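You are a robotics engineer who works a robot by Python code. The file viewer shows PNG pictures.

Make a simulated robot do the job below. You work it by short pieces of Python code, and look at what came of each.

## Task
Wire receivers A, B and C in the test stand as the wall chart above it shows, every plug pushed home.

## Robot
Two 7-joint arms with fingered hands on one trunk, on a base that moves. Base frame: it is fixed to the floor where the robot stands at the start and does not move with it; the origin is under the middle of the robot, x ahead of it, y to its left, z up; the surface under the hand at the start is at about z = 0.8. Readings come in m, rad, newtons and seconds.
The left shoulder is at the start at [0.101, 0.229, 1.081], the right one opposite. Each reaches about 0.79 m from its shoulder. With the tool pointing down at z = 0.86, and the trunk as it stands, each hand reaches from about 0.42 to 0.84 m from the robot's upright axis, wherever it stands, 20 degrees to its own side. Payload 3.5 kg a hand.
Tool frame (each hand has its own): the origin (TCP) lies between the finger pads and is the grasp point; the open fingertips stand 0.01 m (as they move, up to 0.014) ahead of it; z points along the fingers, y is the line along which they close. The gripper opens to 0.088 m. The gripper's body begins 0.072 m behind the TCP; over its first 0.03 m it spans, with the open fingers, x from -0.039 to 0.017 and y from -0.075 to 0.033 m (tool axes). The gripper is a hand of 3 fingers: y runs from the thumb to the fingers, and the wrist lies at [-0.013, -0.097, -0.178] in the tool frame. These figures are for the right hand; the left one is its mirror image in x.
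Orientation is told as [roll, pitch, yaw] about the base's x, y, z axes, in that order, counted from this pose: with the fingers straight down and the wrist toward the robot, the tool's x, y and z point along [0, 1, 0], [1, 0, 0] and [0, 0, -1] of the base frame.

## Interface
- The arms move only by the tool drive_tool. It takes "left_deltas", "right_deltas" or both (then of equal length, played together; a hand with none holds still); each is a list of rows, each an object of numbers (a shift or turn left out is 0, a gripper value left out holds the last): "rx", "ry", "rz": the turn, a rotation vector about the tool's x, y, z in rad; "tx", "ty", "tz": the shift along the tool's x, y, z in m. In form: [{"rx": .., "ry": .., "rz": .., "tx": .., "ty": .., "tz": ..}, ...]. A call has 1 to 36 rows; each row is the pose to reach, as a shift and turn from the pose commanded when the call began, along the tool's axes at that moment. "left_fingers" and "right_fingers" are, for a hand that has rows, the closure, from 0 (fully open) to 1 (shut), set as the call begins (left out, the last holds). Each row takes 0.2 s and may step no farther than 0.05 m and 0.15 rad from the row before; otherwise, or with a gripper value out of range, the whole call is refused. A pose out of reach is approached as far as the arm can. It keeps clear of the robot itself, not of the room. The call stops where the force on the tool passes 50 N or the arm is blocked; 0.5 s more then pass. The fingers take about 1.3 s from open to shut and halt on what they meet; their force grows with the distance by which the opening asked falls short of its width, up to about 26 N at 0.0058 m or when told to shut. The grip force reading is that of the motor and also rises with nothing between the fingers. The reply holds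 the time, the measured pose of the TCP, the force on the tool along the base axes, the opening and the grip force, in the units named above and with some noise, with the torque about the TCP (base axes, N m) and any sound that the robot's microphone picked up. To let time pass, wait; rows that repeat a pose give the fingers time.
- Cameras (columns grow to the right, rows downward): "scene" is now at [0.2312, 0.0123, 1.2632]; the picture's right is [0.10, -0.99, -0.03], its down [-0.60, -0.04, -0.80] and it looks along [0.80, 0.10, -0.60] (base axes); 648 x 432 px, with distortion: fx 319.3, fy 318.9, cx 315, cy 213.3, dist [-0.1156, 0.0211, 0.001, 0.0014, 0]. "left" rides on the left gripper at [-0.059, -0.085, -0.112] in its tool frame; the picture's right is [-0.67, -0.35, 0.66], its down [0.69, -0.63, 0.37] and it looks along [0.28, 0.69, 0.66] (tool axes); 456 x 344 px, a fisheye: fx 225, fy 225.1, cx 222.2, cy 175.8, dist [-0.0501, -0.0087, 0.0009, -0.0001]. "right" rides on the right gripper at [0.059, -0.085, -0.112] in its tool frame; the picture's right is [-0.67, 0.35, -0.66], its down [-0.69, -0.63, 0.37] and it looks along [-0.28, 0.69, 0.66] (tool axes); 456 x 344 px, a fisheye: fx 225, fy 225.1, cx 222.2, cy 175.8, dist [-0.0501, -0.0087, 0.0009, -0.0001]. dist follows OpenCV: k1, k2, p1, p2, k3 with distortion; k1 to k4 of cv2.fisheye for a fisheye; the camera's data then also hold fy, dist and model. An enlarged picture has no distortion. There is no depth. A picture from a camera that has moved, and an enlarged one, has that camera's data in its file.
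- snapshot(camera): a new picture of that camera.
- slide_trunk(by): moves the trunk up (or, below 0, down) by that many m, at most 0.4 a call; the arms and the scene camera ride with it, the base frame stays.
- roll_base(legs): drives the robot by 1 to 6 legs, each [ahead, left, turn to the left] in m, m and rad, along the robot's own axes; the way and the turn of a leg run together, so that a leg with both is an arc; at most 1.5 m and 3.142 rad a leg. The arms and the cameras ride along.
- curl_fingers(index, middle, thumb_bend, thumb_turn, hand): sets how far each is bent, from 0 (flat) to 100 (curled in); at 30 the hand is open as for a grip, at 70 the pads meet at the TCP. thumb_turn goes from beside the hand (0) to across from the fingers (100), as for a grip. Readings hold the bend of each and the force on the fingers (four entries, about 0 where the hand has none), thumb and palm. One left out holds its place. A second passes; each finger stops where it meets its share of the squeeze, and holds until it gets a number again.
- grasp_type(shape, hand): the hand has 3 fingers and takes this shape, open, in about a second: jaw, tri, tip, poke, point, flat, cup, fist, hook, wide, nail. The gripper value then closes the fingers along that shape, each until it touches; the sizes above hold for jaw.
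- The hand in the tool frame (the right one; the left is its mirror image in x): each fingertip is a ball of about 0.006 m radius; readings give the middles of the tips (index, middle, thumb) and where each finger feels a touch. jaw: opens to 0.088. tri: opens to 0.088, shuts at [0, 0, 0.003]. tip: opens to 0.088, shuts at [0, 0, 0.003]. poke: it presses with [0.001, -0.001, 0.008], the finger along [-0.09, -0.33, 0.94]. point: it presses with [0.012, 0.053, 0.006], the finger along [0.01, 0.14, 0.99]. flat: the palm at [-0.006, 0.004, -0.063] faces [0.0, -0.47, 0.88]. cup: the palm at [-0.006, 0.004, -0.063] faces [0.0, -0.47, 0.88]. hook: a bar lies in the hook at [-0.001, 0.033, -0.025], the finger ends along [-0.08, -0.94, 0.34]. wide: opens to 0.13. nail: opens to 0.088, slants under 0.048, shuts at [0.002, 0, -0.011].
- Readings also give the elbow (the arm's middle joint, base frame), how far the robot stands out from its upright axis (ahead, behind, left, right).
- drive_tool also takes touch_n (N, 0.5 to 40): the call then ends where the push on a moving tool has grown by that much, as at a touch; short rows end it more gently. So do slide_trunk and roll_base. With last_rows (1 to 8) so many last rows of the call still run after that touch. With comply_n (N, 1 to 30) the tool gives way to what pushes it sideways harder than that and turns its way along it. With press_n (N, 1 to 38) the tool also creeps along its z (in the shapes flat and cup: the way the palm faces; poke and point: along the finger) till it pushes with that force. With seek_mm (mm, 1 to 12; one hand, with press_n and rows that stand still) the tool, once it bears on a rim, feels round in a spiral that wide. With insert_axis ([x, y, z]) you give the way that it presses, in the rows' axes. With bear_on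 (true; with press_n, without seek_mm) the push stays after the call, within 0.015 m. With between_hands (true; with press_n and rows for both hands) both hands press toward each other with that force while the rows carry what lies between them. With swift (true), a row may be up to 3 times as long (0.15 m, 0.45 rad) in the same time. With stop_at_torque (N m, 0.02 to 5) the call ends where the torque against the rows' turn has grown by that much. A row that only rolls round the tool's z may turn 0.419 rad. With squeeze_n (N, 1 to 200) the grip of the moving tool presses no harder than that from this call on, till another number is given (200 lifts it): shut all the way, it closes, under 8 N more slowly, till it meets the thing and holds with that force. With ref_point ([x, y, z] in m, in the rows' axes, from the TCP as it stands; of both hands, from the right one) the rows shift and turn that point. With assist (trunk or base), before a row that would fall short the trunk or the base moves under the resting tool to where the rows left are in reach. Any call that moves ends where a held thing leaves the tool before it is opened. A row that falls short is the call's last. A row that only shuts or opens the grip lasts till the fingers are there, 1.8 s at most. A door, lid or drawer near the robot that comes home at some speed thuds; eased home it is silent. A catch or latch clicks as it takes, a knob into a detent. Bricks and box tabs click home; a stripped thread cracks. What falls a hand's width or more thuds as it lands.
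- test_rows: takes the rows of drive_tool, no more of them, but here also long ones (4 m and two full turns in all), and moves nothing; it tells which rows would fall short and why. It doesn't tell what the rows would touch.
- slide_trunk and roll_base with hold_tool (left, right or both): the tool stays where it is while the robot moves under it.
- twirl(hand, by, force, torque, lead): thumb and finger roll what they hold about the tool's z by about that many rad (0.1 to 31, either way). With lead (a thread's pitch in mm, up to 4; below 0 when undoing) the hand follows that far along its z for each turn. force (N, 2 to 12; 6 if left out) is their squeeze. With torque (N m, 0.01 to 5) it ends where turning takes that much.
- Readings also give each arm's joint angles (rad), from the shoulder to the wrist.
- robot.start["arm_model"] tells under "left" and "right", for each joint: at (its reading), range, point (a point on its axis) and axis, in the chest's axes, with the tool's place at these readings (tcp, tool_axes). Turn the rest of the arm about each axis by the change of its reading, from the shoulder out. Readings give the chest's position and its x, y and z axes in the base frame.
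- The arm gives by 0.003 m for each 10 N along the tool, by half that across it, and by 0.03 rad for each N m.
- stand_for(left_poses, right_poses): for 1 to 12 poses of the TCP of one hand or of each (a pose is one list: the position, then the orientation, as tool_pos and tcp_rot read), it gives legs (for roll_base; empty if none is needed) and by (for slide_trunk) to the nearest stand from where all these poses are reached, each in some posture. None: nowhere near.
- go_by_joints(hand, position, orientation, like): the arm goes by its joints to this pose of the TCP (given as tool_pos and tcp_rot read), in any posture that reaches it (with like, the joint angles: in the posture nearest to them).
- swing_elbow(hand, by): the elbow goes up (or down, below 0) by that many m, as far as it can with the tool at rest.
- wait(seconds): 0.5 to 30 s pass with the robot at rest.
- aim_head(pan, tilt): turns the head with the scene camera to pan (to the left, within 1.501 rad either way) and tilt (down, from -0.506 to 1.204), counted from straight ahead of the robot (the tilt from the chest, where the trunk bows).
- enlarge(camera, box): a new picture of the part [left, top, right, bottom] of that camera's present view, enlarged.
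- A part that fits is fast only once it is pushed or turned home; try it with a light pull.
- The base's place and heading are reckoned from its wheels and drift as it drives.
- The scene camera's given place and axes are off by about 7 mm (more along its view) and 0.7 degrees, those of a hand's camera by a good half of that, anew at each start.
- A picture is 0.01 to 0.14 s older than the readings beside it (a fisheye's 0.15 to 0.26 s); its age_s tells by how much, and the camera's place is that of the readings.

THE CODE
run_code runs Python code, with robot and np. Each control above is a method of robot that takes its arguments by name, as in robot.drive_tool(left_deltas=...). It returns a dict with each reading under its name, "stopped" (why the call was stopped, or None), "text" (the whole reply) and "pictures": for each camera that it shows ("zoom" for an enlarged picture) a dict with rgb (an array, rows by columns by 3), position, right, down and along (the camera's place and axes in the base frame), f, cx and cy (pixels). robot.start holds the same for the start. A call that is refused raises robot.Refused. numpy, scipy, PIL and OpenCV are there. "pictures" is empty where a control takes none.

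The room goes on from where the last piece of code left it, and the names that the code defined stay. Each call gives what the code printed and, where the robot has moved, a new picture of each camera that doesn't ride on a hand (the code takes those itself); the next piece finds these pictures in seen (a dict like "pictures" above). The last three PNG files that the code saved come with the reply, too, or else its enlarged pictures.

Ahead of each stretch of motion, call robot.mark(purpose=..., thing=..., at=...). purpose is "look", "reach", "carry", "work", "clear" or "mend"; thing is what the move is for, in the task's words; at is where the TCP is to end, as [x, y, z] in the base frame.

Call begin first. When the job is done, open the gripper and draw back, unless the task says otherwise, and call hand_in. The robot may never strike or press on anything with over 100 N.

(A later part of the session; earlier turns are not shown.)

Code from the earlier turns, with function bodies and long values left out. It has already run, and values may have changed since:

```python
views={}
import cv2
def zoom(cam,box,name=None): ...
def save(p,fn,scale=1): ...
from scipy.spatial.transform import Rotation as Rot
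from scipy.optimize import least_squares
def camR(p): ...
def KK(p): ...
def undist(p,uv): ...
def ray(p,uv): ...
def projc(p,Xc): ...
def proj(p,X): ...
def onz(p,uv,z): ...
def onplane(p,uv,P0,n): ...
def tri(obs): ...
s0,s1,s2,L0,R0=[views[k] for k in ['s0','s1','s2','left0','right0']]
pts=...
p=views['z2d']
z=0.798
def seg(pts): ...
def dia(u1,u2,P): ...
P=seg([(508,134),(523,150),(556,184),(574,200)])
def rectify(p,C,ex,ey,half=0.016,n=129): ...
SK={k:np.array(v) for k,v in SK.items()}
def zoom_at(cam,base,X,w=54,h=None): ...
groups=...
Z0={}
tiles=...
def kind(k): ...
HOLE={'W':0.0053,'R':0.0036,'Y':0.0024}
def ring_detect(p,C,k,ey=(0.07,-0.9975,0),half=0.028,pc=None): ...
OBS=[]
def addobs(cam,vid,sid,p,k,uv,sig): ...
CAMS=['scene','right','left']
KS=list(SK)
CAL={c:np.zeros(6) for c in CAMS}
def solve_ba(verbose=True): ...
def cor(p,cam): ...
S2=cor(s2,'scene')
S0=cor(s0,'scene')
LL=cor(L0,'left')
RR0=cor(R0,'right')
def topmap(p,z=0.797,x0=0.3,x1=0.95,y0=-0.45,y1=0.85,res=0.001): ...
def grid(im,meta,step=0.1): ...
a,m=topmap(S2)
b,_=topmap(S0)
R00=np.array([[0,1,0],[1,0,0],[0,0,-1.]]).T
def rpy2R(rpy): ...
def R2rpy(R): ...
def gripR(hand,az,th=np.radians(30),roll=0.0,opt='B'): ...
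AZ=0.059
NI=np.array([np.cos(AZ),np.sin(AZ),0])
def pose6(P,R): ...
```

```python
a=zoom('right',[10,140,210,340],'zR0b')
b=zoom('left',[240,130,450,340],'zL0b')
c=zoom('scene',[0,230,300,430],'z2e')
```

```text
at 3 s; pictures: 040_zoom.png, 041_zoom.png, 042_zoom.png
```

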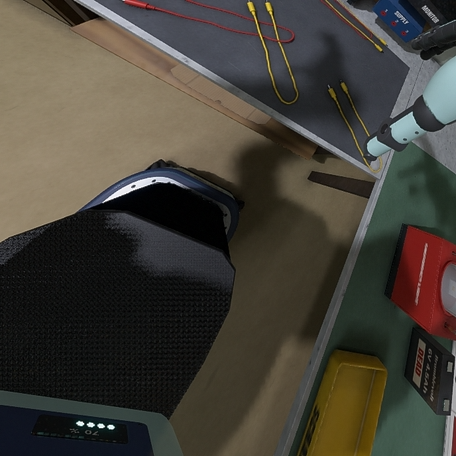

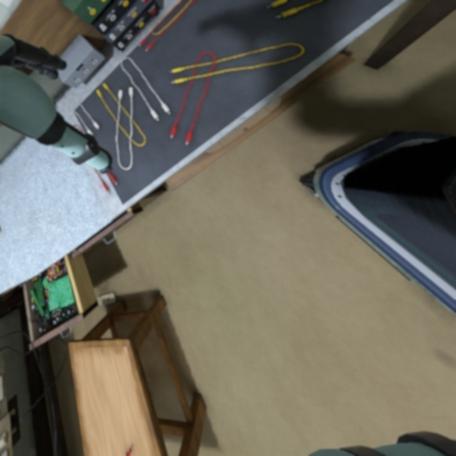

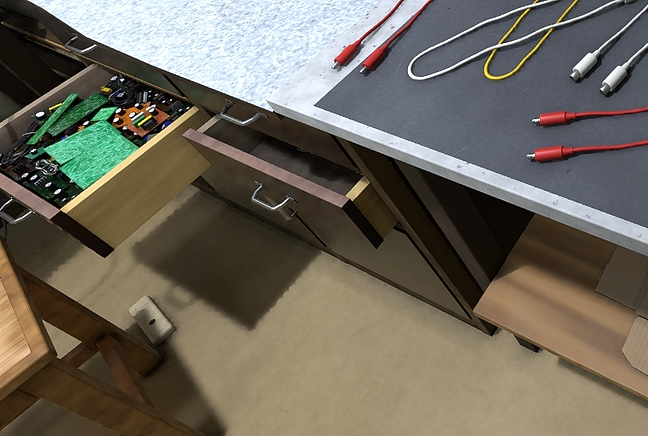

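```python
zr=cor(views['zR0b'],'right'); zl=cor(views['zL0b'],'left'); ze=cor(views['z2e'],'scene')
print('base FL',tri([(zr,(161,160)),(zl,(299,180))]))
print('base FR on z=.05,.15', onz(zr,(243,203),0.05),onz(zr,(243,203),0.15))
print('shelf left corner',tri([(ze,(474,311)),(zl,(167,183))]), tri([(ze,(474,311)),(zr,(72,25))]))
print('shelf right corner',tri([(zr,(313,156)),(zl,(352,57))]))
print('leg foot',tri([(zr,(309,176)),(zl,(371,65))]))
print('drawer1 handle',tri([(ze,(271,205)),(zl,(110,240))]))
print('drawer1 right corner',tri([(ze,(347,204)),(zl,(131,212))]))
print('drawer2 corner',tri([(ze,(62,212)),(zl,(80,316))]))
print('stool corner',tri([(ze,(55,352)),(zl,(130,340))]), 'foot',tri([(ze,(160,360)),(zl,(162,298))]))
print('side table edge',[onz(zr,u,0.79) for u in [(374,185),(320,340),(275,455)]])

AM=robot.start['arm_model']
def fk_chest(hand,q):
    m=AM[hand]; R=np.eye(3); t=np.zeros(3); P=[];A=[]
    for p_,a_,q0,qi in zip(m['point'],m['axis'],m['at'],q):
        p_=np.array(p_);a_=np.array(a_)/np.linalg.norm(a_)
        P.append(R@p_+t);A.append(R@a_)
        K=np.array([[0,-a_[2],a_[1]],[a_[2],0,-a_[0]],[-a_[1],a_[0],0]]); d=qi-q0
        Ri=np.eye(3)+np.sin(d)*K+(1-np.cos(d))*K@K
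        t=t+R@(p_-Ri@p_); R=R@Ri
    return R@np.array(m['tcp'])+t, R@np.array(m['tool_axes']).T, np.array(P), np.array(A)
def chest_of(r): return np.array(r['chest position']),np.array(r['chest axes']).T
CH=chest_of(robot.start)
def fk(hand,q,ch):
    p,R,P,A=fk_chest(hand,q); c,C=ch
    return C@p+c,C@R,P@C.T+c,A@C.T
print(fk('right',robot.start['right_joint angles'],CH))
print(fk('left',robot.start['left_joint angles'],CH))
```

```text
base FL (array([0.217 , 0.1846, 0.0242]), [0.0002, 0.0002])
base FR on z=.05,.15 [ 0.2156 -0.1886  0.05  ] [ 0.2234 -0.1709  0.15  ]
shelf left corner (array([0.4235, 0.6576, 0.2506]), [0.0166, 0.0166]) (array([0.4217, 0.7125, 0.1692]), [0.0015, 0.0015])
shelf right corner (array([ 0.4702, -0.2711,  0.2782]), [0.0052, 0.0052])
leg foot (array([ 0.428 , -0.3919,  0.0292]), [0.0054, 0.0054])
drawer1 handle (array([0.3548, 1.0105, 0.4268]), [0.0035, 0.0035])
drawer1 right corner (array([0.3942, 0.7911, 0.5164]), [0.0003, 0.0003])
drawer2 corner (array([0.1884, 1.2478, 0.5083]), [0.0042, 0.0042])
stool corner (array([0.0702, 1.0949, 0.427 ]), [0.0039, 0.0039]) foot (array([0.1481, 0.8313, 0.519 ]), [0.0006, 0.0006])
side table edge [array([ 0.4254, -0.3306,  0.79  ]), array([ 0.1542, -0.3549,  0.79  ]), array([ 0.0433, -0.3557,  0.79  ])]
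(array([ 0.401 , -0.0154,  1.2606]), array([[-0.0003,  1.    , -0.0005],
       [ 1.    ,  0.0003,  0.0004],
       [ 0.0004, -0.0005, -1.    ]]), array([[ 0.0866, -0.1727,  1.0467],
       [ 0.1019, -0.2286,  1.081 ],
       [ 0.1446, -0.2557,  1.1559],
       [ 0.2485, -0.2916,  1.3381],
       [ 0.2756, -0.2133,  1.3865],
       [ 0.3042, -0.0282,  1.4384],
       [ 0.3374, -0.0282,  1.3945]]), array([[ 0.0761, -0.9553,  0.2855],
       [ 0.8512, -0.087 , -0.5177],
       [ 0.473 , -0.3007,  0.8282],
       [-0.8691, -0.0043,  0.4947],
       [ 0.1475,  0.9522,  0.2674],
       [-0.0742,  0.7281, -0.6815],
       [ 0.6014,  0.0005, -0.799 ]]))
(array([0.4072, 0.3689, 1.3379]), array([[-0.0007,  1.0001,  0.0036],
       [ 1.    ,  0.0007, -0.0014],
       [-0.0013,  0.0036, -1.0001]]), array([[0.0866, 0.1733, 1.0466],
       [0.1011, 0.2291, 1.0815],
       [0.1225, 0.3016, 1.1312],
       [0.1832, 0.4532, 1.2675],
       [0.2259, 0.4488, 1.3533],
       [0.3097, 0.3817, 1.5154],
       [0.3429, 0.3817, 1.4716]]), array([[-0.0761, -0.9553, -0.2856],
       [-0.8722, -0.075 ,  0.4834],
       [-0.2358, -0.8013, -0.5498],
       [ 0.8948,  0.0418, -0.4446],
       [-0.4306,  0.3448, -0.8341],
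       [-0.9891, -0.0819, -0.1229],
       [-0.6048,  0.0007,  0.7964]]))
at 3 s; pictures: none, as the robot has not moved
```

```python
LIM=np.array(AM['right']['range'])
import time
def ik(hand,P,R,q,ch,iters=60,null=0.0,qref=None):
    q=np.array(q,float)
    for it in range(iters):
        p,Rq,J_p,A=fk(hand,q,ch)
        e=np.r_[P-p,0.3*Rot.from_matrix(R@Rq.T).as_rotvec()]
        if np.linalg.norm(e)<3e-4 and (null==0 or it>3): break
        J=np.vstack([np.cross(A,p-J_p).T,0.3*A.T])
        w=np.ones(7)
        for rep in range(2):
            Jw=J*w; Jp=Jw.T@np.linalg.inv(Jw@Jw.T+2e-4*np.eye(6))
            dq=w*(Jp@e)
            if null and it<4:
                g=1/np.maximum(q-LIM[:,0],0.05)**2-1/np.maximum(LIM[:,1]-q,0.05)**2
                n=np.linalg.svd(J)[2][-1]; dq+=n*np.clip(null*(n@g),-0.03,0.03)
            bad=((q+dq<LIM[:,0])|(q+dq>LIM[:,1]))&(w>0)
            if not bad.any(): break
            w[bad]=0
        m=np.abs(dq).max()
        if m>0.4: dq*=0.4/m
        q=np.clip(q+dq,LIM[:,0],LIM[:,1])
    p,Rq,J_p,A=fk(hand,q,ch)
    e=np.r_[P-p,0.3*Rot.from_matrix(R@Rq.T).as_rotvec()]
    return q,np.linalg.norm(e),J_p
def margin(q): return float(np.minimum(q-LIM[:,0],LIM[:,1]-q).min())
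rng=np.random.default_rng(0)
def sols(hand,P,R,ch,n=14):
    out=[]
    for i in range(n):
        q0=np.array([rng.uniform(0.3,2),rng.uniform(0,1.2),rng.uniform(-1.2,0.5),rng.uniform(.5,2),*rng.uniform(-2.6,2.6,3)])
        q,e,Jp=ik(hand,P,R,q0,ch,40)
        if e<1e-3: out.append((q,Jp))
    return out
def chest_at(bx,by,h,ch=CH,dz=0):
    Rz=Rot.from_euler('z',h).as_matrix(); return Rz@(ch[0]-[0.003,0,0])+[bx,by,dz],Rz@ch[1]
ch=chest_at(0.16,0.2,0.056)
t=time.time()
for hand,ks in [('right',['CV','CR','P1','P3','S1','MI']),('left',['CL','D1','S1','CR','P1'])]:
  for opt,th in [('A',35),('B',28)]:
    for k in ks:
        ss=sols(hand,SK[k]-0.019*NI,gripR(hand,AZ,np.radians(th),opt=opt),ch,10)
        ss=[s for s in ss if s[1][3][2]<1.15]
        ss.sort(key=lambda s:-margin(s[0]))
        print(hand,opt,k,len(ss),[(np.round(s[0],2),np.round(s[1][3],2)) for s in ss[:1]])
print(time.time()-t)
```

```text
right A CV 7 [(array([ 2.04,  0.22, -2.02,  0.95, -2.3 ,  1.76, -0.71]), array([0.56, 0.08, 1.1 ]))]
right A CR 6 [(array([ 1.2 , -0.01, -0.25,  1.18,  1.71,  2.32, -1.92]), array([0.51, 0.05, 0.88]))]
right A P1 9 [(array([ 1.12,  0.12,  0.03,  1.46,  0.18, -2.26,  2.51]), array([0.51, 0.  , 0.87]))]
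right A P3 5 [(array([ 1.09,  0.11,  0.39,  1.5 , -0.08, -1.94,  2.03]), array([ 0.51, -0.01,  0.86]))]
right A S1 0 []
right A MI 6 [(array([ 1.44,  0.08,  0.25,  1.41,  0.13, -2.45,  2.36]), array([0.56, 0.04, 0.96]))]
right B CV 8 [(array([ 1.35,  0.59, -0.74,  1.22,  1.66, -1.2 , -0.72]), array([ 0.56, -0.09,  0.96]))]
right B CR 8 [(array([ 1.51,  0.88, -1.19,  1.28, -1.58,  0.89,  1.73]), array([ 0.56, -0.15,  1.03]))]
right B P1 6 [(array([ 1.64,  1.16, -1.38,  1.22, -1.13,  0.99,  1.3 ]), array([ 0.52, -0.21,  1.08]))]
right B P3 10 [(array([ 1.65,  1.22, -1.52,  0.95, -0.91,  1.22,  0.86]), array([ 0.51, -0.22,  1.09]))]
right B S1 5 [(array([ 1.91,  0.37, -0.68,  0.81,  1.82, -1.54, -0.5 ]), array([0.58, 0.02, 1.11]))]
right B MI 7 [(array([ 1.8 ,  1.15, -1.17,  1.09, -1.4 ,  1.41,  1.32]), array([ 0.52, -0.2 ,  1.13]))]
left A CL 6 [(array([ 1.44, -0.09, -0.44,  0.8 ,  1.94,  2.31, -1.63]), array([0.51, 0.34, 0.94]))]
left A D1 7 [(array([ 1.07,  0.25,  0.06,  1.51,  1.82,  2.23, -2.28]), array([0.49, 0.48, 0.87]))]
left A S1 0 []
left A CR 0 []
left A P1 0 []
left B CL 7 [(array([ 1.51,  0.64, -1.07,  1.19, -1.88,  0.97,  1.91]), array([0.54, 0.53, 1.  ]))]
left B D1 6 [(array([ 1.72,  1.23, -1.58,  1.13, -0.89,  1.04,  1.05]), array([0.46, 0.66, 1.1 ]))]
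left B S1 6 [(array([ 1.88,  0.76, -0.96,  1.07, -1.81,  1.43,  1.74]), array([0.54, 0.53, 1.12]))]
left B CR 9 [(array([ 1.87,  0.3 , -1.62,  0.81,  2.19, -0.66, -0.82]), array([0.56, 0.4 , 1.06]))]
left B P1 0 []
5.203410625457764
at 3 s; pictures: none, as the robot has not moved
```

```python
for u in [(100,209),(130,212),(180,228),(226,249),(235,270)]: print('belly',onz(zr,u,0.79),onz(zr,u,0.6))
PL={'R1':(0.475,0.675,189),'W1':(0.67,0.635,195),'Y1':(0.79,0.51,4),'W2':(0.70,0.43,-40),'W3':(0.56,0.38,178),'R2':(0.47,0.38,119),'Y2':(0.62,0.255,60),'R3':(0.79,0.24,94),'Y3':(0.83,-0.09,-86),'Y4':(0.58,-0.065,62)}
def best(hand,P,R,ch,n=12):
    ss=sols(hand,P,R,ch,n)
    sc=lambda s: min(margin(s[0]),0.5)-0.5*max(0,s[1][3][2]-1.2)
    ss=[s for s in ss if s[1][3][2]>0.88]
    if not ss: return None
    return max(ss,key=sc)
ch=chest_at(0.17,0.2,0.056)
for k,(x,y,a) in PL.items():
    for hand in ['left','right']:
        b=best(hand,np.array([x,y,0.797]),gripR(hand,np.radians(a),np.radians(28)),ch)
        print(k,hand,None if b is None else (round(margin(b[0]),2),np.round(b[0],2),np.round(b[1][3],2)))
```

```text
belly [0.2019 0.1066 0.79  ] [0.1636 0.1267 0.6   ]
belly [0.21   0.0745 0.79  ] [0.1743 0.0841 0.6   ]
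belly [0.2147 0.0004 0.79  ] [ 0.1805 -0.0143  0.6   ]
belly [ 0.2131 -0.0863  0.79  ] [ 0.1784 -0.1293  0.6   ]
belly [ 0.1953 -0.1233  0.79  ] [ 0.1547 -0.1784  0.6   ]
R1 left (0.09, array([ 0.79,  1.58, -0.82,  2.06,  2.51, -2.78, -2.85]), array([0.33, 0.74, 1.05]))
R1 right None
W1 left (0.39, array([ 1.88,  0.97, -2.17,  1.14, -2.02,  2.08, -1.85]), array([0.52, 0.6 , 1.11]))
W1 right None
Y1 left (1.11, array([ 1.3 ,  1.24, -1.21,  1.4 , -1.2 ,  0.82,  1.32]), array([0.44, 0.68, 1.03]))
Y1 right None
W2 left (1.0, array([ 0.94,  0.93, -0.49,  1.49, -1.86,  1.79,  0.63]), array([0.44, 0.65, 0.92]))
W2 right (0.35, array([ 1.63, -0.05, -1.25,  1.12,  0.95, -1.54,  1.07]), array([0.54, 0.12, 0.98]))
W3 left (0.58, array([ 1.89,  0.71, -1.81,  1.8 , -2.1 ,  2.28, -1.25]), array([0.55, 0.52, 1.1 ]))
W3 right None
R2 left (0.09, array([ 2.77, -0.04, -2.39,  2.42,  1.91, -0.89,  2.9 ]), array([0.44, 0.26, 1.25]))
R2 right (0.53, array([ 1.86,  0.13, -1.6 ,  1.3 , -1.14,  1.54,  0.23]), array([0.57, 0.09, 1.05]))
Y2 left (0.24, array([ 2.5 ,  0.25, -2.32,  2.15, -2.62,  1.13, -1.43]), array([0.51, 0.35, 1.23]))
Y2 right (0.55, array([ 1.49,  0.77, -1.31,  1.72,  2.31, -1.06, -1.44]), array([ 0.57, -0.12,  1.  ]))
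R3 left (0.51, array([ 1.38,  0.11, -0.85,  1.13,  0.88, -2.19,  1.55]), array([0.53, 0.39, 0.93]))
R3 right None
Y3 left None
Y3 right (0.92, array([ 1.09,  0.97, -0.79,  1.6 ,  0.98, -1.69,  1.11]), array([ 0.51, -0.21,  0.95]))
Y4 left None
Y4 right (0.62, array([ 0.53,  1.38, -0.39,  1.89, -1.55,  1.77,  0.3 ]), array([ 0.38, -0.31,  0.99]))
at 3 s; pictures: none, as the robot has not moved
```

```python
robot.mark(purpose='reach',thing='test stand and leads',at=[0.565,0.208,1.259])
r=robot.roll_base(legs=[[0.163,0.195,0.054]])
print(r['stopped'],r['robot x, y, heading'])
robot.mark(purpose='look',thing='sockets and leads',at=r['right_tool_pos'])
r=robot.aim_head(pan=0.04,tilt=0.64)
print(r['text'])
last=r
```

```text
None [0.164, 0.2002, 0.052]
time: 6.7
left_tool_pos: [0.5546, 0.5884, 1.3353]
left_tcp_rot: [-0.003, 0.002, 0.052]
left_contact_force: [0.7, 0.9, -0.7]
left_torque: [0.02, -0.02, -0.01]
left_width: 0.0876
left_grip_force: 0.1
left_shape: jaw
left_bend: [30.0, 30.0, 30.0, 97.0]
left_finger forces: [0.1, 0.0, 0.0, 0.1, 0.0, 0.0]
left_fingertips: [[-0.0049, 0.0489, 0.0019], [0.0089, 0.0502, 0.0027], [-0.0003, -0.0502, 0.0004]]
left_joint angles: [2.887, 1.522, -1.517, 1.281, 2.869, -2.632, 1.478]
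left_elbow: [0.3216, 0.6615, 1.2684]
right_tool_pos: [0.569, 0.206, 1.2596]
right_tcp_rot: [-0.002, 0.004, 0.052]
right_contact_force: [0.0, -0.9, 0.6]
right_torque: [0.01, -0.01, 0.01]
right_width: 0.0876
right_grip_force: 0.1
right_shape: jaw
right_bend: [30.0, 30.0, 30.0, 97.0]
right_finger forces: [0.1, 0.1, 0.0, 0.0, 0.1, 0.0]
right_fingertips: [[0.0052, 0.0496, 0.0023], [-0.0092, 0.0499, 0.0027], [-0.0005, -0.0496, 0.0002]]
right_joint angles: [2.845, 0.894, -1.477, 1.564, -1.895, 2.094, -2.571]
right_elbow: [0.4268, -0.0798, 1.3383]
trunk travel left (down, up): [-0.14, 0.315]
robot x, y, heading: [0.1639, 0.2, 0.052]
stands out: [0.475, 0.259, 0.517, 0.348]
chest position: [0.2143, 0.202, 1.0552]
chest axes: [[0.9642, 0.0499, -0.2604], [-0.0519, 0.9986, -0.0011], [0.26, 0.0146, 0.9655]]
head pan, tilt: [0.04, 0.641]
at 7 s; pictures: scene
```

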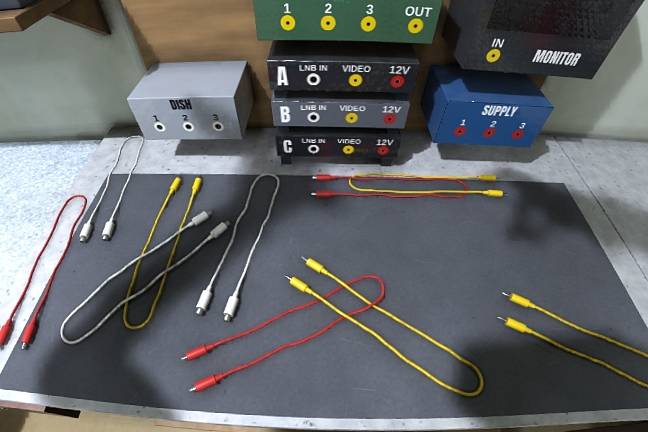

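```python
for o in OBS: o['sid']=-1
SID=0
def snap(cam): return robot.snapshot(camera=cam)['pictures'][cam]
def observe(cam,vid,keys=None,w=None,base=None,half=0.02,minsc=0.8,sig=None):
    base=base or snap(cam); bc=cor(base,cam); H,W=base['rgb'].shape[:2]; got=[]
    for g,ks in groups.items():
        ks=[k for k in ks if keys is None or k in keys]
        ks=[k for k in ks if (lambda u,q:8<u[0]<W-8 and 8<u[1]<H-8 and q[2]/np.linalg.norm(q)>0.5)(proj(bc,SK[k])[0],camR(bc).T@(SK[k]-bc['position']))]
        if not ks: continue
        U=proj(bc,[SK[k] for k in ks]); ext=(U.max(0)-U.min(0))/2+0.022*base['f']/np.linalg.norm(SK[ks[0]]-bc['position'])+4
        c=(U.max(0)+U.min(0))/2; ww=max(ext[0],ext[1]*(1.5 if cam=='scene' else 1),54 if cam=='scene' else 38); hh=ww/1.5 if cam=='scene' else ww
        l=np.clip(c[0]-ww,0,W-2*ww); t=np.clip(c[1]-hh,0,H-2*hh)
        try: zz=zoom(cam,[int(l),int(t),int(l+2*ww),int(t+2*hh)])
        except robot.Refused as e: print('refused',g,e); continue
        for k in ks:
            uv,sc=ring_detect(zz,SK[k],k,ey=(0.06,-0.998,0),half=half,pc=cor(zz,cam))
            if sc>minsc:
                addobs(cam,vid,SID,zz,k,uv,sig or (0.0003 if cam=='scene' else 0.0005)); got.append(k)
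    print(cam,vid,len(got),got)
    return base
s3=observe('scene','s3',half=0.026); R1v=observe('right','r1',half=0.026); L1v=observe('left','l1',half=0.026)
ST=solve_ba()
for k in KS: print(k,SK[k])
save(np.hstack([L1v['rgb'],R1v['rgb']]),'t.png',1.5)
```

```text
scene s3 18 ['S1', 'S2', 'S3', 'SO', 'D2', 'P1', 'P2', 'P3', 'MI', 'AL', 'AV', 'AR', 'BL', 'BV', 'BR', 'CL', 'CV', 'CR']
right r1 16 ['S1', 'S2', 'S3', 'D1', 'D2', 'D3', 'P1', 'AL', 'AV', 'AR', 'BL', 'BV', 'BR', 'CL', 'CV', 'CR']
left l1 13 ['S1', 'S2', 'S3', 'SO', 'AL', 'AV', 'AR', 'BL', 'BV', 'BR', 'CL', 'CV', 'CR']
scene [ 0.0036  0.0159  0.0032  0.0005 -0.0039  0.005 ] [0.0021 0.0019 0.0013 0.0015 0.0016 0.0014]
right [ 0.0007 -0.0033 -0.0044 -0.0009  0.0001 -0.0001] [0.002  0.0022 0.0016 0.0017 0.0015 0.0014]
left [ 0.0013 -0.0005  0.0014  0.      0.0034 -0.0026] [0.0023 0.002  0.0017 0.0026 0.0019 0.0016]
rms {'l1': 0.24, 'left_a': 0.24, 'r1': 0.23, 'right_a': 0.28, 's0': 0.18, 's1': 0.31, 's3': 0.18, 'scene_a': 0.21} sd pt [0.0045 0.0017 0.0029] {-1: array([0.0012, 0.008 , 0.0058]), 0: array([0., 0., 0.])}
S1 [0.8552 0.2891 1.0717]
S2 [0.8581 0.2332 1.0717]
S3 [0.861  0.1775 1.0716]
SO [0.8645 0.1115 1.0716]
MI [ 0.8718 -0.0157  1.0356]
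D1 [0.8421 0.5376 0.8937]
D2 [0.845  0.4819 0.8937]
D3 [0.848  0.4261 0.8937]
P1 [ 0.8714 -0.0105  0.8932]
P2 [ 0.8744 -0.0664  0.8932]
P3 [ 0.8773 -0.1223  0.8932]
AL [0.8572 0.2535 0.985 ]
AV [0.8607 0.1875 0.985 ]
AR [0.8641 0.1216 0.985 ]
BL [0.8572 0.2536 0.9139]
BV [0.8608 0.1876 0.9139]
BR [0.8642 0.1216 0.9139]
CL [0.8573 0.2536 0.8426]
CV [0.8608 0.1876 0.8426]
CR [0.8642 0.1216 0.8426]
at 7 s; pictures: t.png
```

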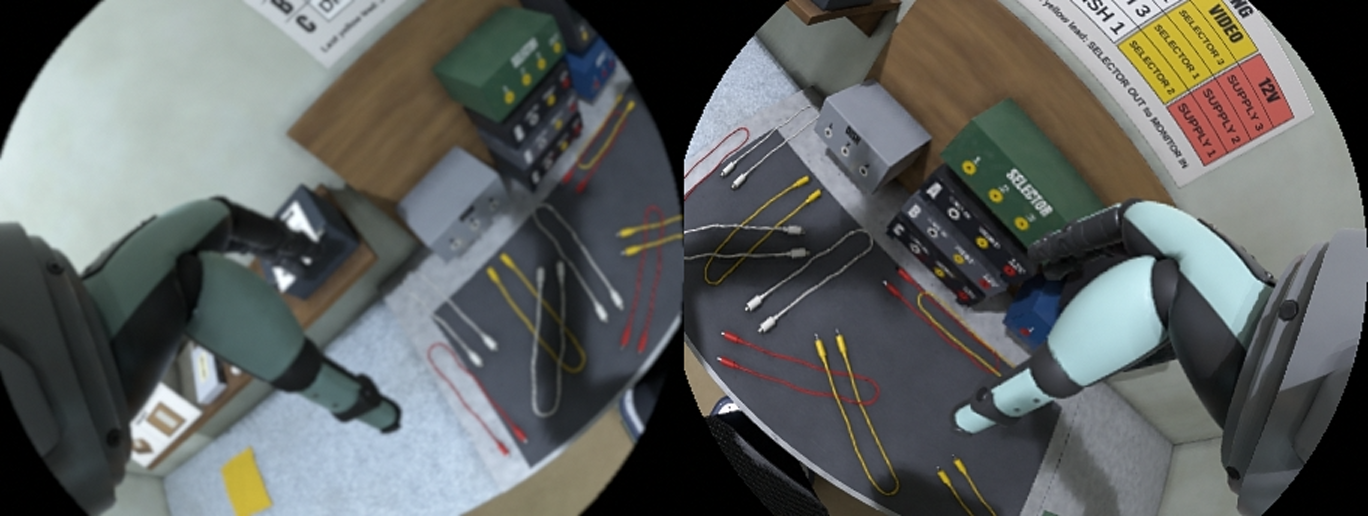

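```python
AZ=0.0533; NI=np.array([np.cos(AZ),np.sin(AZ),0])
a=zoom('scene',[160,165,268,255],'zW2'); b=zoom('scene',[270,240,378,312],'zY2'); c=zoom('scene',[165,325,273,400],'zR2')
d=zoom('scene',[420,110,540,210],'zY3'); e=zoom('scene',[270,130,390,210],'zR3'); 
save(np.vstack([np.hstack([a['rgb'],b['rgb']]),np.hstack([c['rgb'],d['rgb']])]),'t.png')
```

```text
at 7 s; pictures: t.png
```

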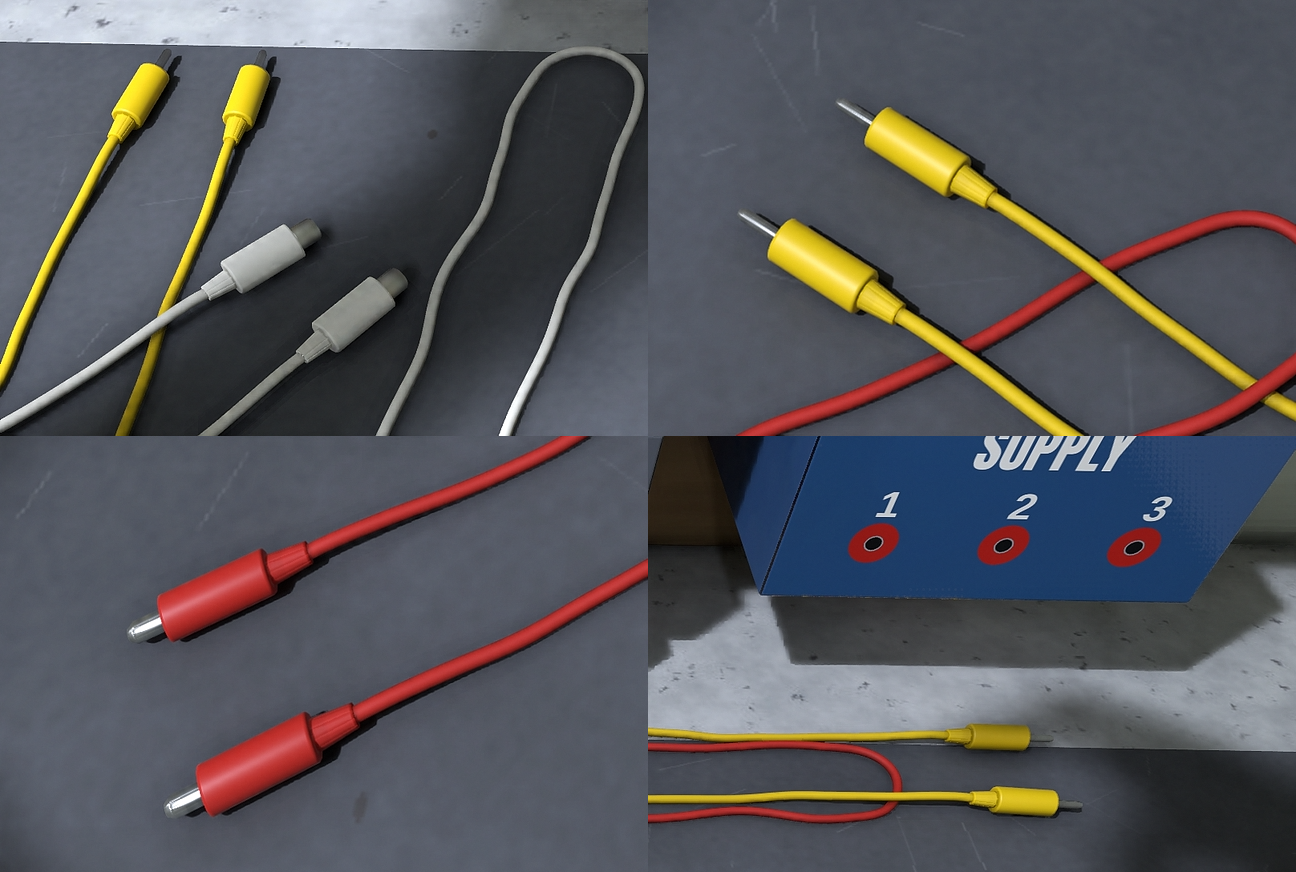

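```python
from scipy.ndimage import map_coordinates, gaussian_filter1d
DIM={'Y':dict(r=0.006,L=0.025,rp=0.0016,Lp=0.011),'R':dict(r=0.0062,L=0.027,rp=0.00275,Lp=0.009),'W':dict(r=0.007,L=0.025,rp=0.00475,Lp=0.008)}
def score_img(p,kd):
    key='_sc'+kd
    f=p['rgb'].astype(np.float32); S=f.sum(2)+40
    if kd=='Y': return 2.5*(np.minimum(f[...,0],f[...,1])-f[...,2])/S
    if kd=='R': return 2.0*(f[...,0]-np.maximum(f[...,1],f[...,2]))/S
    return 0.8*np.log(f.min(2)+25)
def avec(az,el): return np.array([np.cos(az)*np.cos(el),np.sin(az)*np.cos(el),np.sin(el)])
def cyl_outline(cpos,F,a,r,L,ns=22,ne=9,r2=None):
    # 3D points on the silhouette: two sides, two ends (edges are rounded a little)
    B=F-a*L; v=cpos-(F+B)/2; vp=v-a*(v@a); dist=np.linalg.norm(vp); e1=vp/dist; e2=np.cross(a,e1)
    ph=np.arccos(min(r/dist,1)); pts=[];nrm=[];tag=[]
    for sg in (1,-1):
        n=e1*np.cos(ph)+sg*e2*np.sin(ph)
        for t in np.linspace(0.07,0.93,ns): pts.append(F-a*L*t+r*n); nrm.append(a); tag.append(0)
    for C,sg,tg in ((F,1,1),(B,-1,2)):
        facing=(cpos-C)@a*sg>0
        for t in np.linspace(-1.25,1.25,ne):
            u=(-1 if facing else 1)*e1*np.cos(t)+e2*np.sin(t); tan=np.cross(a,u)
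            pts.append(C+r*u); nrm.append(tan); tag.append(tg)
    return np.array(pts),np.array(nrm),np.array(tag),(F+B)/2
def seg_dist(o,d,A,B):
    ts=np.linspace(0,1,12); Q=A+(B-A)*ts[:,None]-o; s=Q@d.T
    dd=np.sqrt(np.maximum((Q**2).sum(1)[:,None]-s**2,0)); i=dd.argmin(0); return dd.min(0),s[i,np.arange(len(i))]
def fit_plug(vs,kd,F,az,el=0.0,zfix=None,zsig=1e-4,elsig=None,dims=False,ranges=(0.004,0.0025,0.0015,0.0008,0.0006),occ=(),prior=None,thr=0.04):
    D=DIM[kd]; x=np.r_[F,az,el,D['r'],D['L']]; x0=x.copy(); SI=[score_img(p,kd) for p in vs]
    def model(x,p):
        P,T,tag,C=cyl_outline(np.array(p['position']),x[:3],avec(x[3],x[4]),x[5],x[6])
        uv=proj(p,P); t=proj(p,P+T*2e-4)-uv; n=np.c_[t[:,1],-t[:,0]]; n/=np.linalg.norm(n,axis=1)[:,None]+1e-12
        n*=np.sign(((uv-proj(p,C))*n).sum(1))[:,None]
        return uv,n,tag,P
    for rg in ranges:
        T=[]
        for p,S in zip(vs,SI):
            uv,n,tag,P=model(x,p); o=np.array(p['position']); ppm=np.linalg.norm(proj(p,P[0]+n[0,0]*1e-3*np.array(p['right'])+n[0,1]*1e-3*np.array(p['down']))-uv[0])*1e3
            m=max(rg*ppm,2.0); s=np.arange(-m-2,m+2.01,0.25)
            Q=uv[:,None,:]+s[None,:,None]*n[:,None,:]
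            pr=map_coordinates(S,[Q[...,1],Q[...,0]],order=1,mode='nearest')
            g=-gaussian_filter1d(pr,3.0,axis=1,order=1)*4
            g[:,:8]=0;g[:,-8:]=0
            i=np.argmax(g*np.exp(-0.3*(s/m)**2),1); gm=g[np.arange(len(i)),i]
            H,W=S.shape; ok=(gm>thr)&(i>8)&(i<len(s)-9)&(uv[:,0]>3)&(uv[:,0]<W-4)&(uv[:,1]>3)&(uv[:,1]<H-4)
            d=P-o; dl=np.linalg.norm(d,axis=1); d=d/dl[:,None]
            # leave out what the boot or the pin hides or adjoins
            a=avec(x[3],x[4]); B=x[:3]-a*x[6]
            dd,_=seg_dist(o,d,B-a*0.001,B-a*0.012); ok&=~((tag==2)&(dd<0.0045))
            dd,_=seg_dist(o,d,x[:3]+a*0.001,x[:3]+a*D['Lp']); ok&=~((tag==1)&(dd<D['rp']+0.0005)&(kd=='W'))
            for A_,B_,r_ in occ:
                dd,ss=seg_dist(o,d,A_,B_); ok&=~((dd<r_)&(ss<dl+0.002))
            T.append((uv+s[i][:,None]*n,ok,ppm,tag))
        def f(x):
            res=[]
            for p,(tu,ok,ppm,tag) in zip(vs,T):
                uv,n,_,_=model(x,p); res.append((((uv-tu)*n).sum(1)/max(0.00008*ppm,0.35,rg*ppm*0.15)*np.where(tag==0,1,0.7))[ok])
            return np.concatenate(res)
        def ff(x):
            r=f(x); r=np.sign(r)*np.sqrt(np.log1p(r**2))
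            pri=[(x[:3]-x0[:3])/0.01,(x[3:5]-x0[3:5])/0.3,(x[5:]-x0[5:])/(0.003 if dims else 1e-6)]
            if zfix is not None: pri.append([(x[2]-zfix)/zsig])
            if elsig is not None: pri.append([(x[4]-el)/elsig])
            if prior is not None: pri.append(prior(x))
            return np.concatenate([r]+pri)
        so=least_squares(ff,x,x_scale=[1e-3]*3+[.05]*2+[1e-4]*2,max_nfev=30); x=so.x
    sd=np.sqrt(np.diag(np.linalg.pinv(so.jac.T@so.jac,rcond=1e-16)))
    r=f(x)
    return dict(F=x[:3],az=x[3],el=x[4],a=avec(x[3],x[4]),r=x[5],L=x[6],sd=sd,n=[int(t[1].sum()) for t in T],inl=float((abs(r)<2).mean()),T=T,kd=kd)
def overlay(p,fit,half=0.03,size=320,T=None,extra=()):
    D=DIM[fit['kd']]; F,a=fit['F'],fit['a']; o=np.array(p['position'])
    c=proj(p,F-a*0.01)[0]; ppm=np.linalg.norm(proj(p,F-a*0.01+1e-3*np.array(p['down']))[0]-c)*1e3; k=size/(2*half*ppm)
    M=np.array([[k,0,size/2-k*c[0]],[0,k,size/2-k*c[1]]]); im=cv2.warpAffine(np.ascontiguousarray(p['rgb']).astype(np.uint8),M,(size,size),flags=cv2.INTER_CUBIC)
    def dots(uv,col):
        for u in uv: cv2.circle(im,tuple(int(round(v*8)) for v in (M[:,:2]@u+M[:,2])),5,col,-1,cv2.LINE_AA,3)
    dots(proj(p,cyl_outline(o,F,a,fit['r'],fit['L'],10,9)[0]),(0,255,0))
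    dots(proj(p,cyl_outline(o,F+a*D['Lp'],a,D['rp'],D['Lp'],5,5)[0]),(0,255,255))
    for X in extra: dots(proj(p,X),(255,0,255))
    return im
def show(ims,fn='t.png',ncol=4):
    h=max(i.shape[0] for i in ims); w=max(i.shape[1] for i in ims)
    ims=[np.pad(i,((0,h-i.shape[0]),(0,w-i.shape[1]),(0,0))) for i in ims]
    ncol=min(ncol,len(ims))
    while len(ims)%ncol: ims.append(np.zeros_like(ims[0]))
    save(np.vstack([np.hstack(ims[i:i+ncol]) for i in range(0,len(ims),ncol)]),fn)
def czoom(cam,base,X,w=None):
    bc=cor(base,cam); w=w or (54 if cam=='scene' else 38)
    return cor(zoom_at(cam,bc,X,w,w if cam!='scene' else None),cam)
S3=cor(s3,'scene')
ims=[]
for nm,kd,zn,uf,ub in [('W2b','W','zW2',(382,292),(328,336)),('W2a','W','zW2',(292,243),(235,277)),('Y2a','Y','zY2',(229,127),(308,178)),('Y2b','Y','zY2',(133,236),(216,292)),('R2a','R','zR2',(167,181),(266,136)),('R2b','R','zR2',(205,352),(310,301))]:
    p=cor(views[zn],'scene'); F=onz(p,uf,0.795); B=onz(p,ub,0.795); az=np.arctan2(*(F-B)[1::-1])
    vs=[p,czoom('right',R1v,F),czoom('left',L1v,F)]
    ft=fit_plug(vs,kd,F,az,dims=True)
    print(nm,ft['F'],np.degrees([ft['az'],ft['el']]),round(ft['r'],5),round(ft['L'],5),ft['n'],round(ft['inl'],2),'table',round(ft['F'][2]-ft['r'],4))
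    if nm[-1]=='b': ims+=[overlay(v,ft) for v in vs]
show(ims,ncol=3)
```

```text
W2b [0.6967 0.3947 0.8005] [-34.4101  -0.112 ] 0.00757 0.02536 [28, 52, 52] 0.79 table 0.7929
W2a [0.7178 0.433  0.7997] [-42.6528  -0.2284] 0.00714 0.02602 [52, 50, 52] 0.69 table 0.7925
Y2a [0.6418 0.2444 0.7937] [55.8899 -7.092 ] 0.00634 0.02654 [57, 57, 56] 0.66 table 0.7874
Y2b [0.6072 0.2661 0.7935] [57.5561 -7.4025] 0.00638 0.02666 [57, 57, 57] 0.68 table 0.7871
R2a [0.4786 0.3922 0.798 ] [120.1204  -0.764 ] 0.00619 0.0259 [57, 57, 57] 0.71 table 0.7918
R2b [0.442  0.3701 0.7988] [121.1866   0.8619] 0.0059 0.0261 [57, 57, 57] 0.71 table 0.7929
at 7 s; pictures: t.png
```

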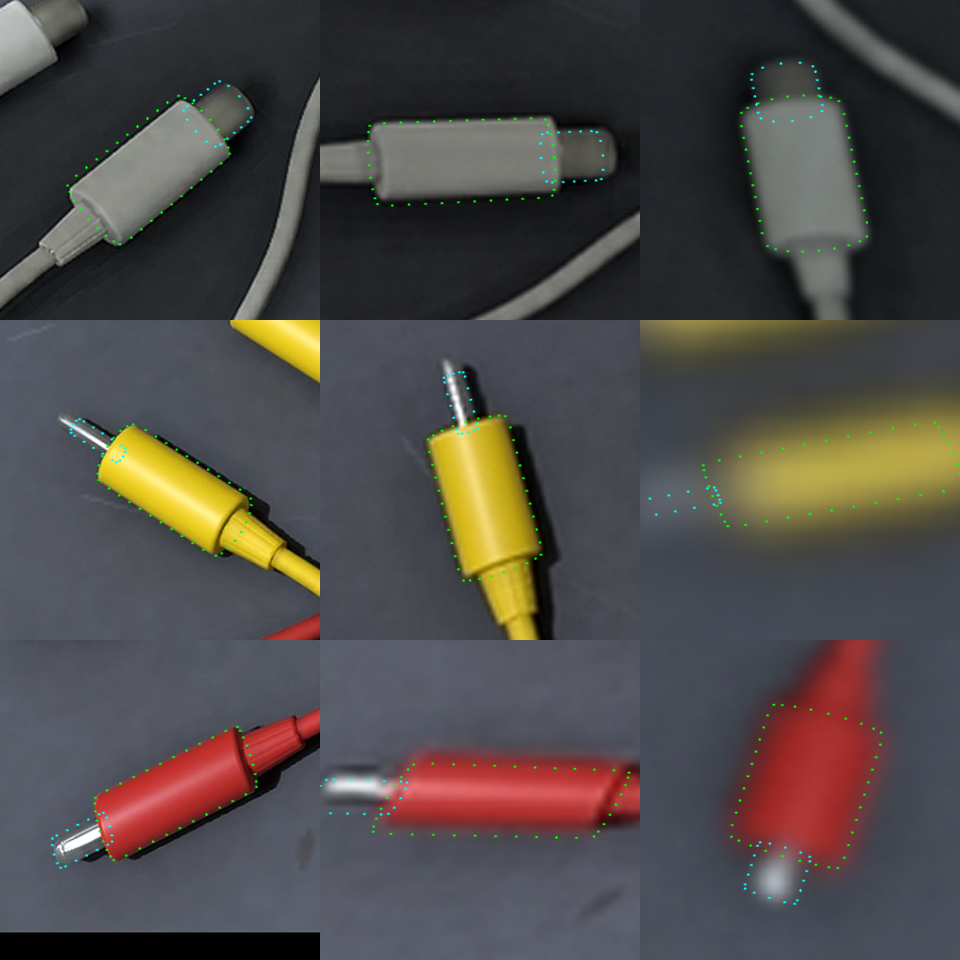

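```python
DIM={'Y':dict(r=0.006,L=0.026,rp=0.0016,Lp=0.0125),'R':dict(r=0.006,L=0.026,rp=0.00275,Lp=0.010),'W':dict(r=0.007,L=0.026,rp=0.00475,Lp=0.009)}
ZT=0.792
def find_plug(kd,uf,ub,base=None,extra=(),z=None):
    base=base or snap('scene'); bc=cor(base,'scene'); z=z or ZT+DIM[kd]['r']
    F=onz(bc,uf,z); B=onz(bc,ub,z); az=np.arctan2(*(F-B)[1::-1]); a=avec(az,0); F=(F+B)/2+a*0.013
    p=czoom('scene',base,F-a*0.013)
    ft=fit_plug([p],kd,F,az,zfix=z,elsig=0.002,ranges=(0.006,0.004,0.0025,0.0015,0.0008,0.0006))
    print(kd,'F',ft['F'],'az',round(np.degrees(ft['az']),1),ft['n'],round(ft['inl'],2))
    ft['im']=overlay(p,ft,half=0.045); ft['view']=p
    return ft
Y3b=find_plug('Y',(502,193),(489,193),s3); Y3a=find_plug('Y',(496,177.5),(484,177.5),s3)
R3b=find_plug('R',(316,193.5),(331,193.5),s3); R3a=find_plug('R',(316,177.5),(330,177.5),s3)
show([f['im'] for f in (Y3b,Y3a,R3b,R3a)])
print('supply bottom',onplane(cor(views['zY3'],'scene'),(300,163),SK['P2'],NI))
from scipy.interpolate import CubicSpline, PchipInterpolator
from scipy.spatial.transform import RotationSpline
def cur(hand,r=None):
    r=r or last; return np.array(r[hand+'_tool_pos']),rpy2R(r[hand+'_tcp_rot'])
def curve(P0,R0,wps,v=0.04,w=0.12):
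    Ps=[P0]+[np.array(p,float) for p,_ in wps]; Rs=[R0]
    for _,R in wps: Rs.append(Rs[-1] if R is None else R)
    d=[max(np.linalg.norm(Ps[i+1]-Ps[i])/v,Rot.from_matrix(Rs[i].T@Rs[i+1]).magnitude()/w,1e-3) for i in range(len(wps))]
    s=np.r_[0,np.cumsum(d)]; fp=PchipInterpolator(s,np.array(Ps)); 
    rv=[np.zeros(3)]
    if len(wps)>1:
        rel=Rot.from_matrix(np.array(Rs)); mid=rel[len(Rs)//2]
        fr_=PchipInterpolator(s,(rel*mid.inv()).as_rotvec()); fr=lambda u:(Rot.from_rotvec(fr_(u))*mid).as_matrix()
    else:
        dv=Rot.from_matrix(Rs[1]@Rs[0].T).as_rotvec(); fr=lambda u:Rot.from_rotvec(np.outer(u/s[-1],dv)).as_matrix()@R0
    u=np.linspace(0,s[-1],400); P=fp(u); R=Rot.from_matrix(fr(u))
    c=np.r_[0,np.cumsum(np.maximum(np.linalg.norm(np.diff(P,axis=0),axis=1)/v,(R[:-1].inv()*R[1:]).magnitude()/w)+1e-9)]
    return (lambda f:(fp(np.interp(f*c[-1],c,u)),fr(np.interp(f*c[-1],c,u)))),c[-1]
def ease(n,k=2.5):
    i=np.arange(n)+0.5; vv=np.minimum(1,np.minimum(i+0.5,n-i+0.25)/k); return np.cumsum(vv)/vv.sum(),vv.sum()
def to_rows(P0,R0,P,R):
    rows=[]
    for p,r in zip(P,R):
        t=R0.T@(p-P0); rv=Rot.from_matrix(R0.T@r).as_rotvec()
        rows.append(dict(tx=float(t[0]),ty=float(t[1]),tz=float(t[2]),rx=float(rv[0]),ry=float(rv[1]),rz=float(rv[2])))
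    return rows
def plan(v=0.04,w=0.12,**hands):
    cs={h:curve(*cur(h),wps,v,w) for h,wps in hands.items()}
    need=max(c[1] for c in cs.values()); n=1
    while ease(n)[1]<need: n+=1
    f=ease(n)[0]; out={}; PATH.clear()
    for h,(fn,_) in cs.items():
        P,R=fn(f); out[h+'_deltas']=to_rows(*cur(h),P,R); PATH[h]=(P,R)
    return out
PATH={}
def brief(r):
    s='t=%.1f stopped=%s'%(r['time'],r['stopped'])
    for h in ('left','right'):
        s+='\n %s P%s rot%s F%s w=%.4f g=%.1f q%s el%s'%(h[0].upper(),r[h+'_tool_pos'],r[h+'_tcp_rot'],r[h+'_contact_force'],r[h+'_width'],r[h+'_grip_force'],np.round(r[h+'_joint angles'],2).tolist(),np.round(r[h+'_elbow'],2).tolist())
    known=set(robot.start.keys())
    ex=[l for l in r['text'].split('\n') if l.split(':')[0] not in known]
    print(s+('\n '+' | '.join(ex) if ex else ''))
def drive(quiet=False,**kw):
    global last
    last=robot.drive_tool(**kw)
    if not quiet: brief(last)
    return last
def test(rows): 
    t=robot.test_rows(**rows); print({k:len(v) for k,v in rows.items()},t['text'])
TH=np.radians(24)
def grasp_pose(hand,ft,th=None,back=0.0163,zt=0.005,clear=0.0002,roll=0.0,yaw=0.0):
    R=gripR(hand,ft['az']+yaw,th or TH,roll); s=1 if hand=='right' else -1
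    idx=np.array([0.005*s,0,zt]); mid=np.array([-0.009*s,0,zt]); a=avec(ft['az'],0)
    P=ft['F']-a*back-R@((idx+mid)/2)
    P[2]=ft['F'][2]-ft['r']+0.006+clear-(R@idx)[2]
    return P,R
Pg,Rg=grasp_pose('right',Y3b); print(Pg)
PgL,RgL=grasp_pose('left',R3b)
rows=plan(right=[(Pg+[-0.07,0.05,0.16],Rg),(Pg+[-0.005,0.008,0.035],Rg)],left=[(np.array([0.70,0.36,1.0]),RgL)])
test(rows)
```

```text
Y F [ 0.8133 -0.1132  0.798 ] az -90.5 [57] 0.61
Y F [ 0.8556 -0.1122  0.798 ] az -87.9 [57] 1.0
R F [0.7824 0.2428 0.798 ] az 94.5 [57] 1.0
R F [0.8248 0.2455 0.798 ] az 96.0 [57] 1.0
supply bottom [ 0.8738 -0.0548  0.8634]
[ 0.8135 -0.093   0.8048]
{'right_deltas': 17, 'left_deltas': 17} every row is in reach
left fingertips at the last pose, as now bent (base frame): [[0.749, 0.36, 0.998], [0.749, 0.373, 1.003], [0.65, 0.357, 1.001]]
right fingertips at the last pose, as now bent (base frame): [[0.857, -0.083, 0.836], [0.858, -0.096, 0.841], [0.758, -0.086, 0.839]]
at 7 s; pictures: scene, t.png
```

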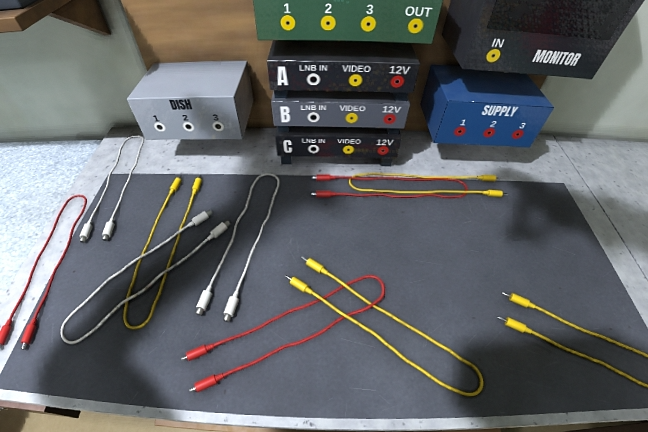

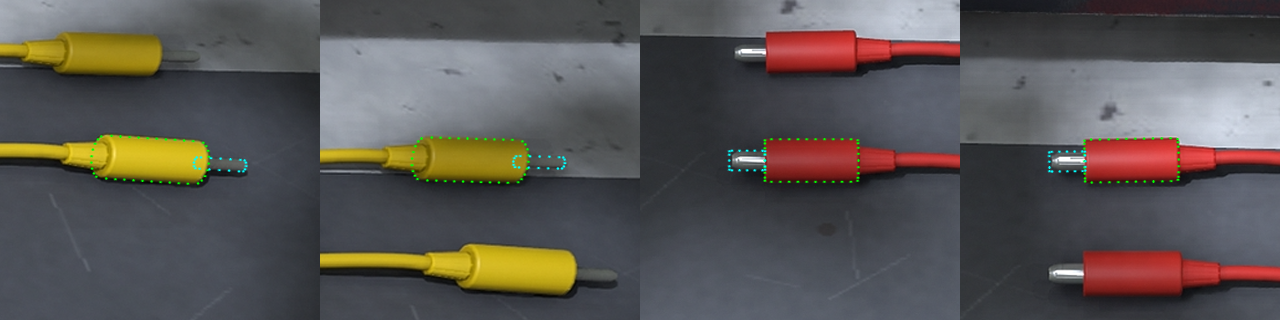

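```python
rows=plan(right=[(Pg+[-0.08,0.06,0.17],Rg),(Pg+[-0.012,0.01,0.045],Rg)],left=[(np.array([0.70,0.36,1.0]),RgL)])
robot.mark(purpose='reach',thing='yellow lead for C VIDEO, first plug',at=(Pg+[-0.012,0.01,0.045]).tolist())
r=drive(**rows,right_fingers=0.68,left_fingers=0.68)
print(r['right_fingertips'],r['left_fingertips'],r['chest position'],r['chest axes'])
print(Pg+[-0.012,0.01,0.045],R2rpy(Rg))
R2v=observe('right','r2'); L2v=observe('left','l2')
ST=solve_ba()
save(np.hstack([L2v['rgb'],R2v['rgb']]),'t.png',1.5)
```

```text
t=10.9 stopped=None
 L P[0.7022, 0.3617, 1.0009] rot[0.42, -0.006, 0.082] F[0.2, 0.7, -1.1] w=0.0279 g=0.1 q[2.26, 0.97, -1.63, 1.92, 1.96, -1.97, 1.92] el[0.5, 0.56, 1.22]
 R P[0.8045, -0.084, 0.8487] rot[-0.414, -0.003, -0.006] F[-0.5, -0.1, -0.1] w=0.0266 g=0.2 q[1.92, 1.22, -1.86, 1.76, -2.57, 1.34, -2.38] el[0.52, -0.21, 1.14]
 left joints allow a turn about the tool's z of: [1.92, -1.396] | right joints allow a turn about the tool's z of: [2.269, -0.524]
[[0.0049, 0.0204, 0.0036], [-0.0092, 0.0198, 0.0043], [-0.0002, -0.021, 0.0026]] [[-0.005, 0.0204, 0.0031], [0.0087, 0.0198, 0.0028], [0.0003, -0.0213, 0.0028]] [0.216, 0.2015, 1.0556] [[0.9639, 0.0502, -0.2615], [-0.0519, 0.9987, 0.0005], [0.2611, 0.0131, 0.9652]]
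[ 0.8015 -0.083   0.8498] [-0.4189  0.     -0.0093]
right r2 0 []
left l2 4 ['BL', 'BV', 'CL', 'CV']
scene [ 0.0029  0.016   0.0036  0.0001 -0.0043  0.0031] [0.0019 0.0017 0.0012 0.0014 0.0015 0.0009]
right [-0.0005 -0.0045 -0.0048 -0.0016  0.0019 -0.0014] [0.0017 0.0019 0.0016 0.0017 0.0013 0.0011]
left [ 0.0001  0.0014  0.0025  0.0049  0.0015 -0.0041] [0.0018 0.0015 0.0016 0.0014 0.0016 0.001 ]
rms {'l1': 0.35, 'l2': 0.39, 'left_a': 0.29, 'r1': 0.25, 'right_a': 0.28, 's0': 0.16, 's1': 0.45, 's3': 0.22, 'scene_a': 0.21} sd pt [0.0018 0.0013 0.0012] {-1: array([-0.0018,  0.0041,  0.0056]), 0: array([0., 0., 0.])}
at 11 s; pictures: scene, t.png
```

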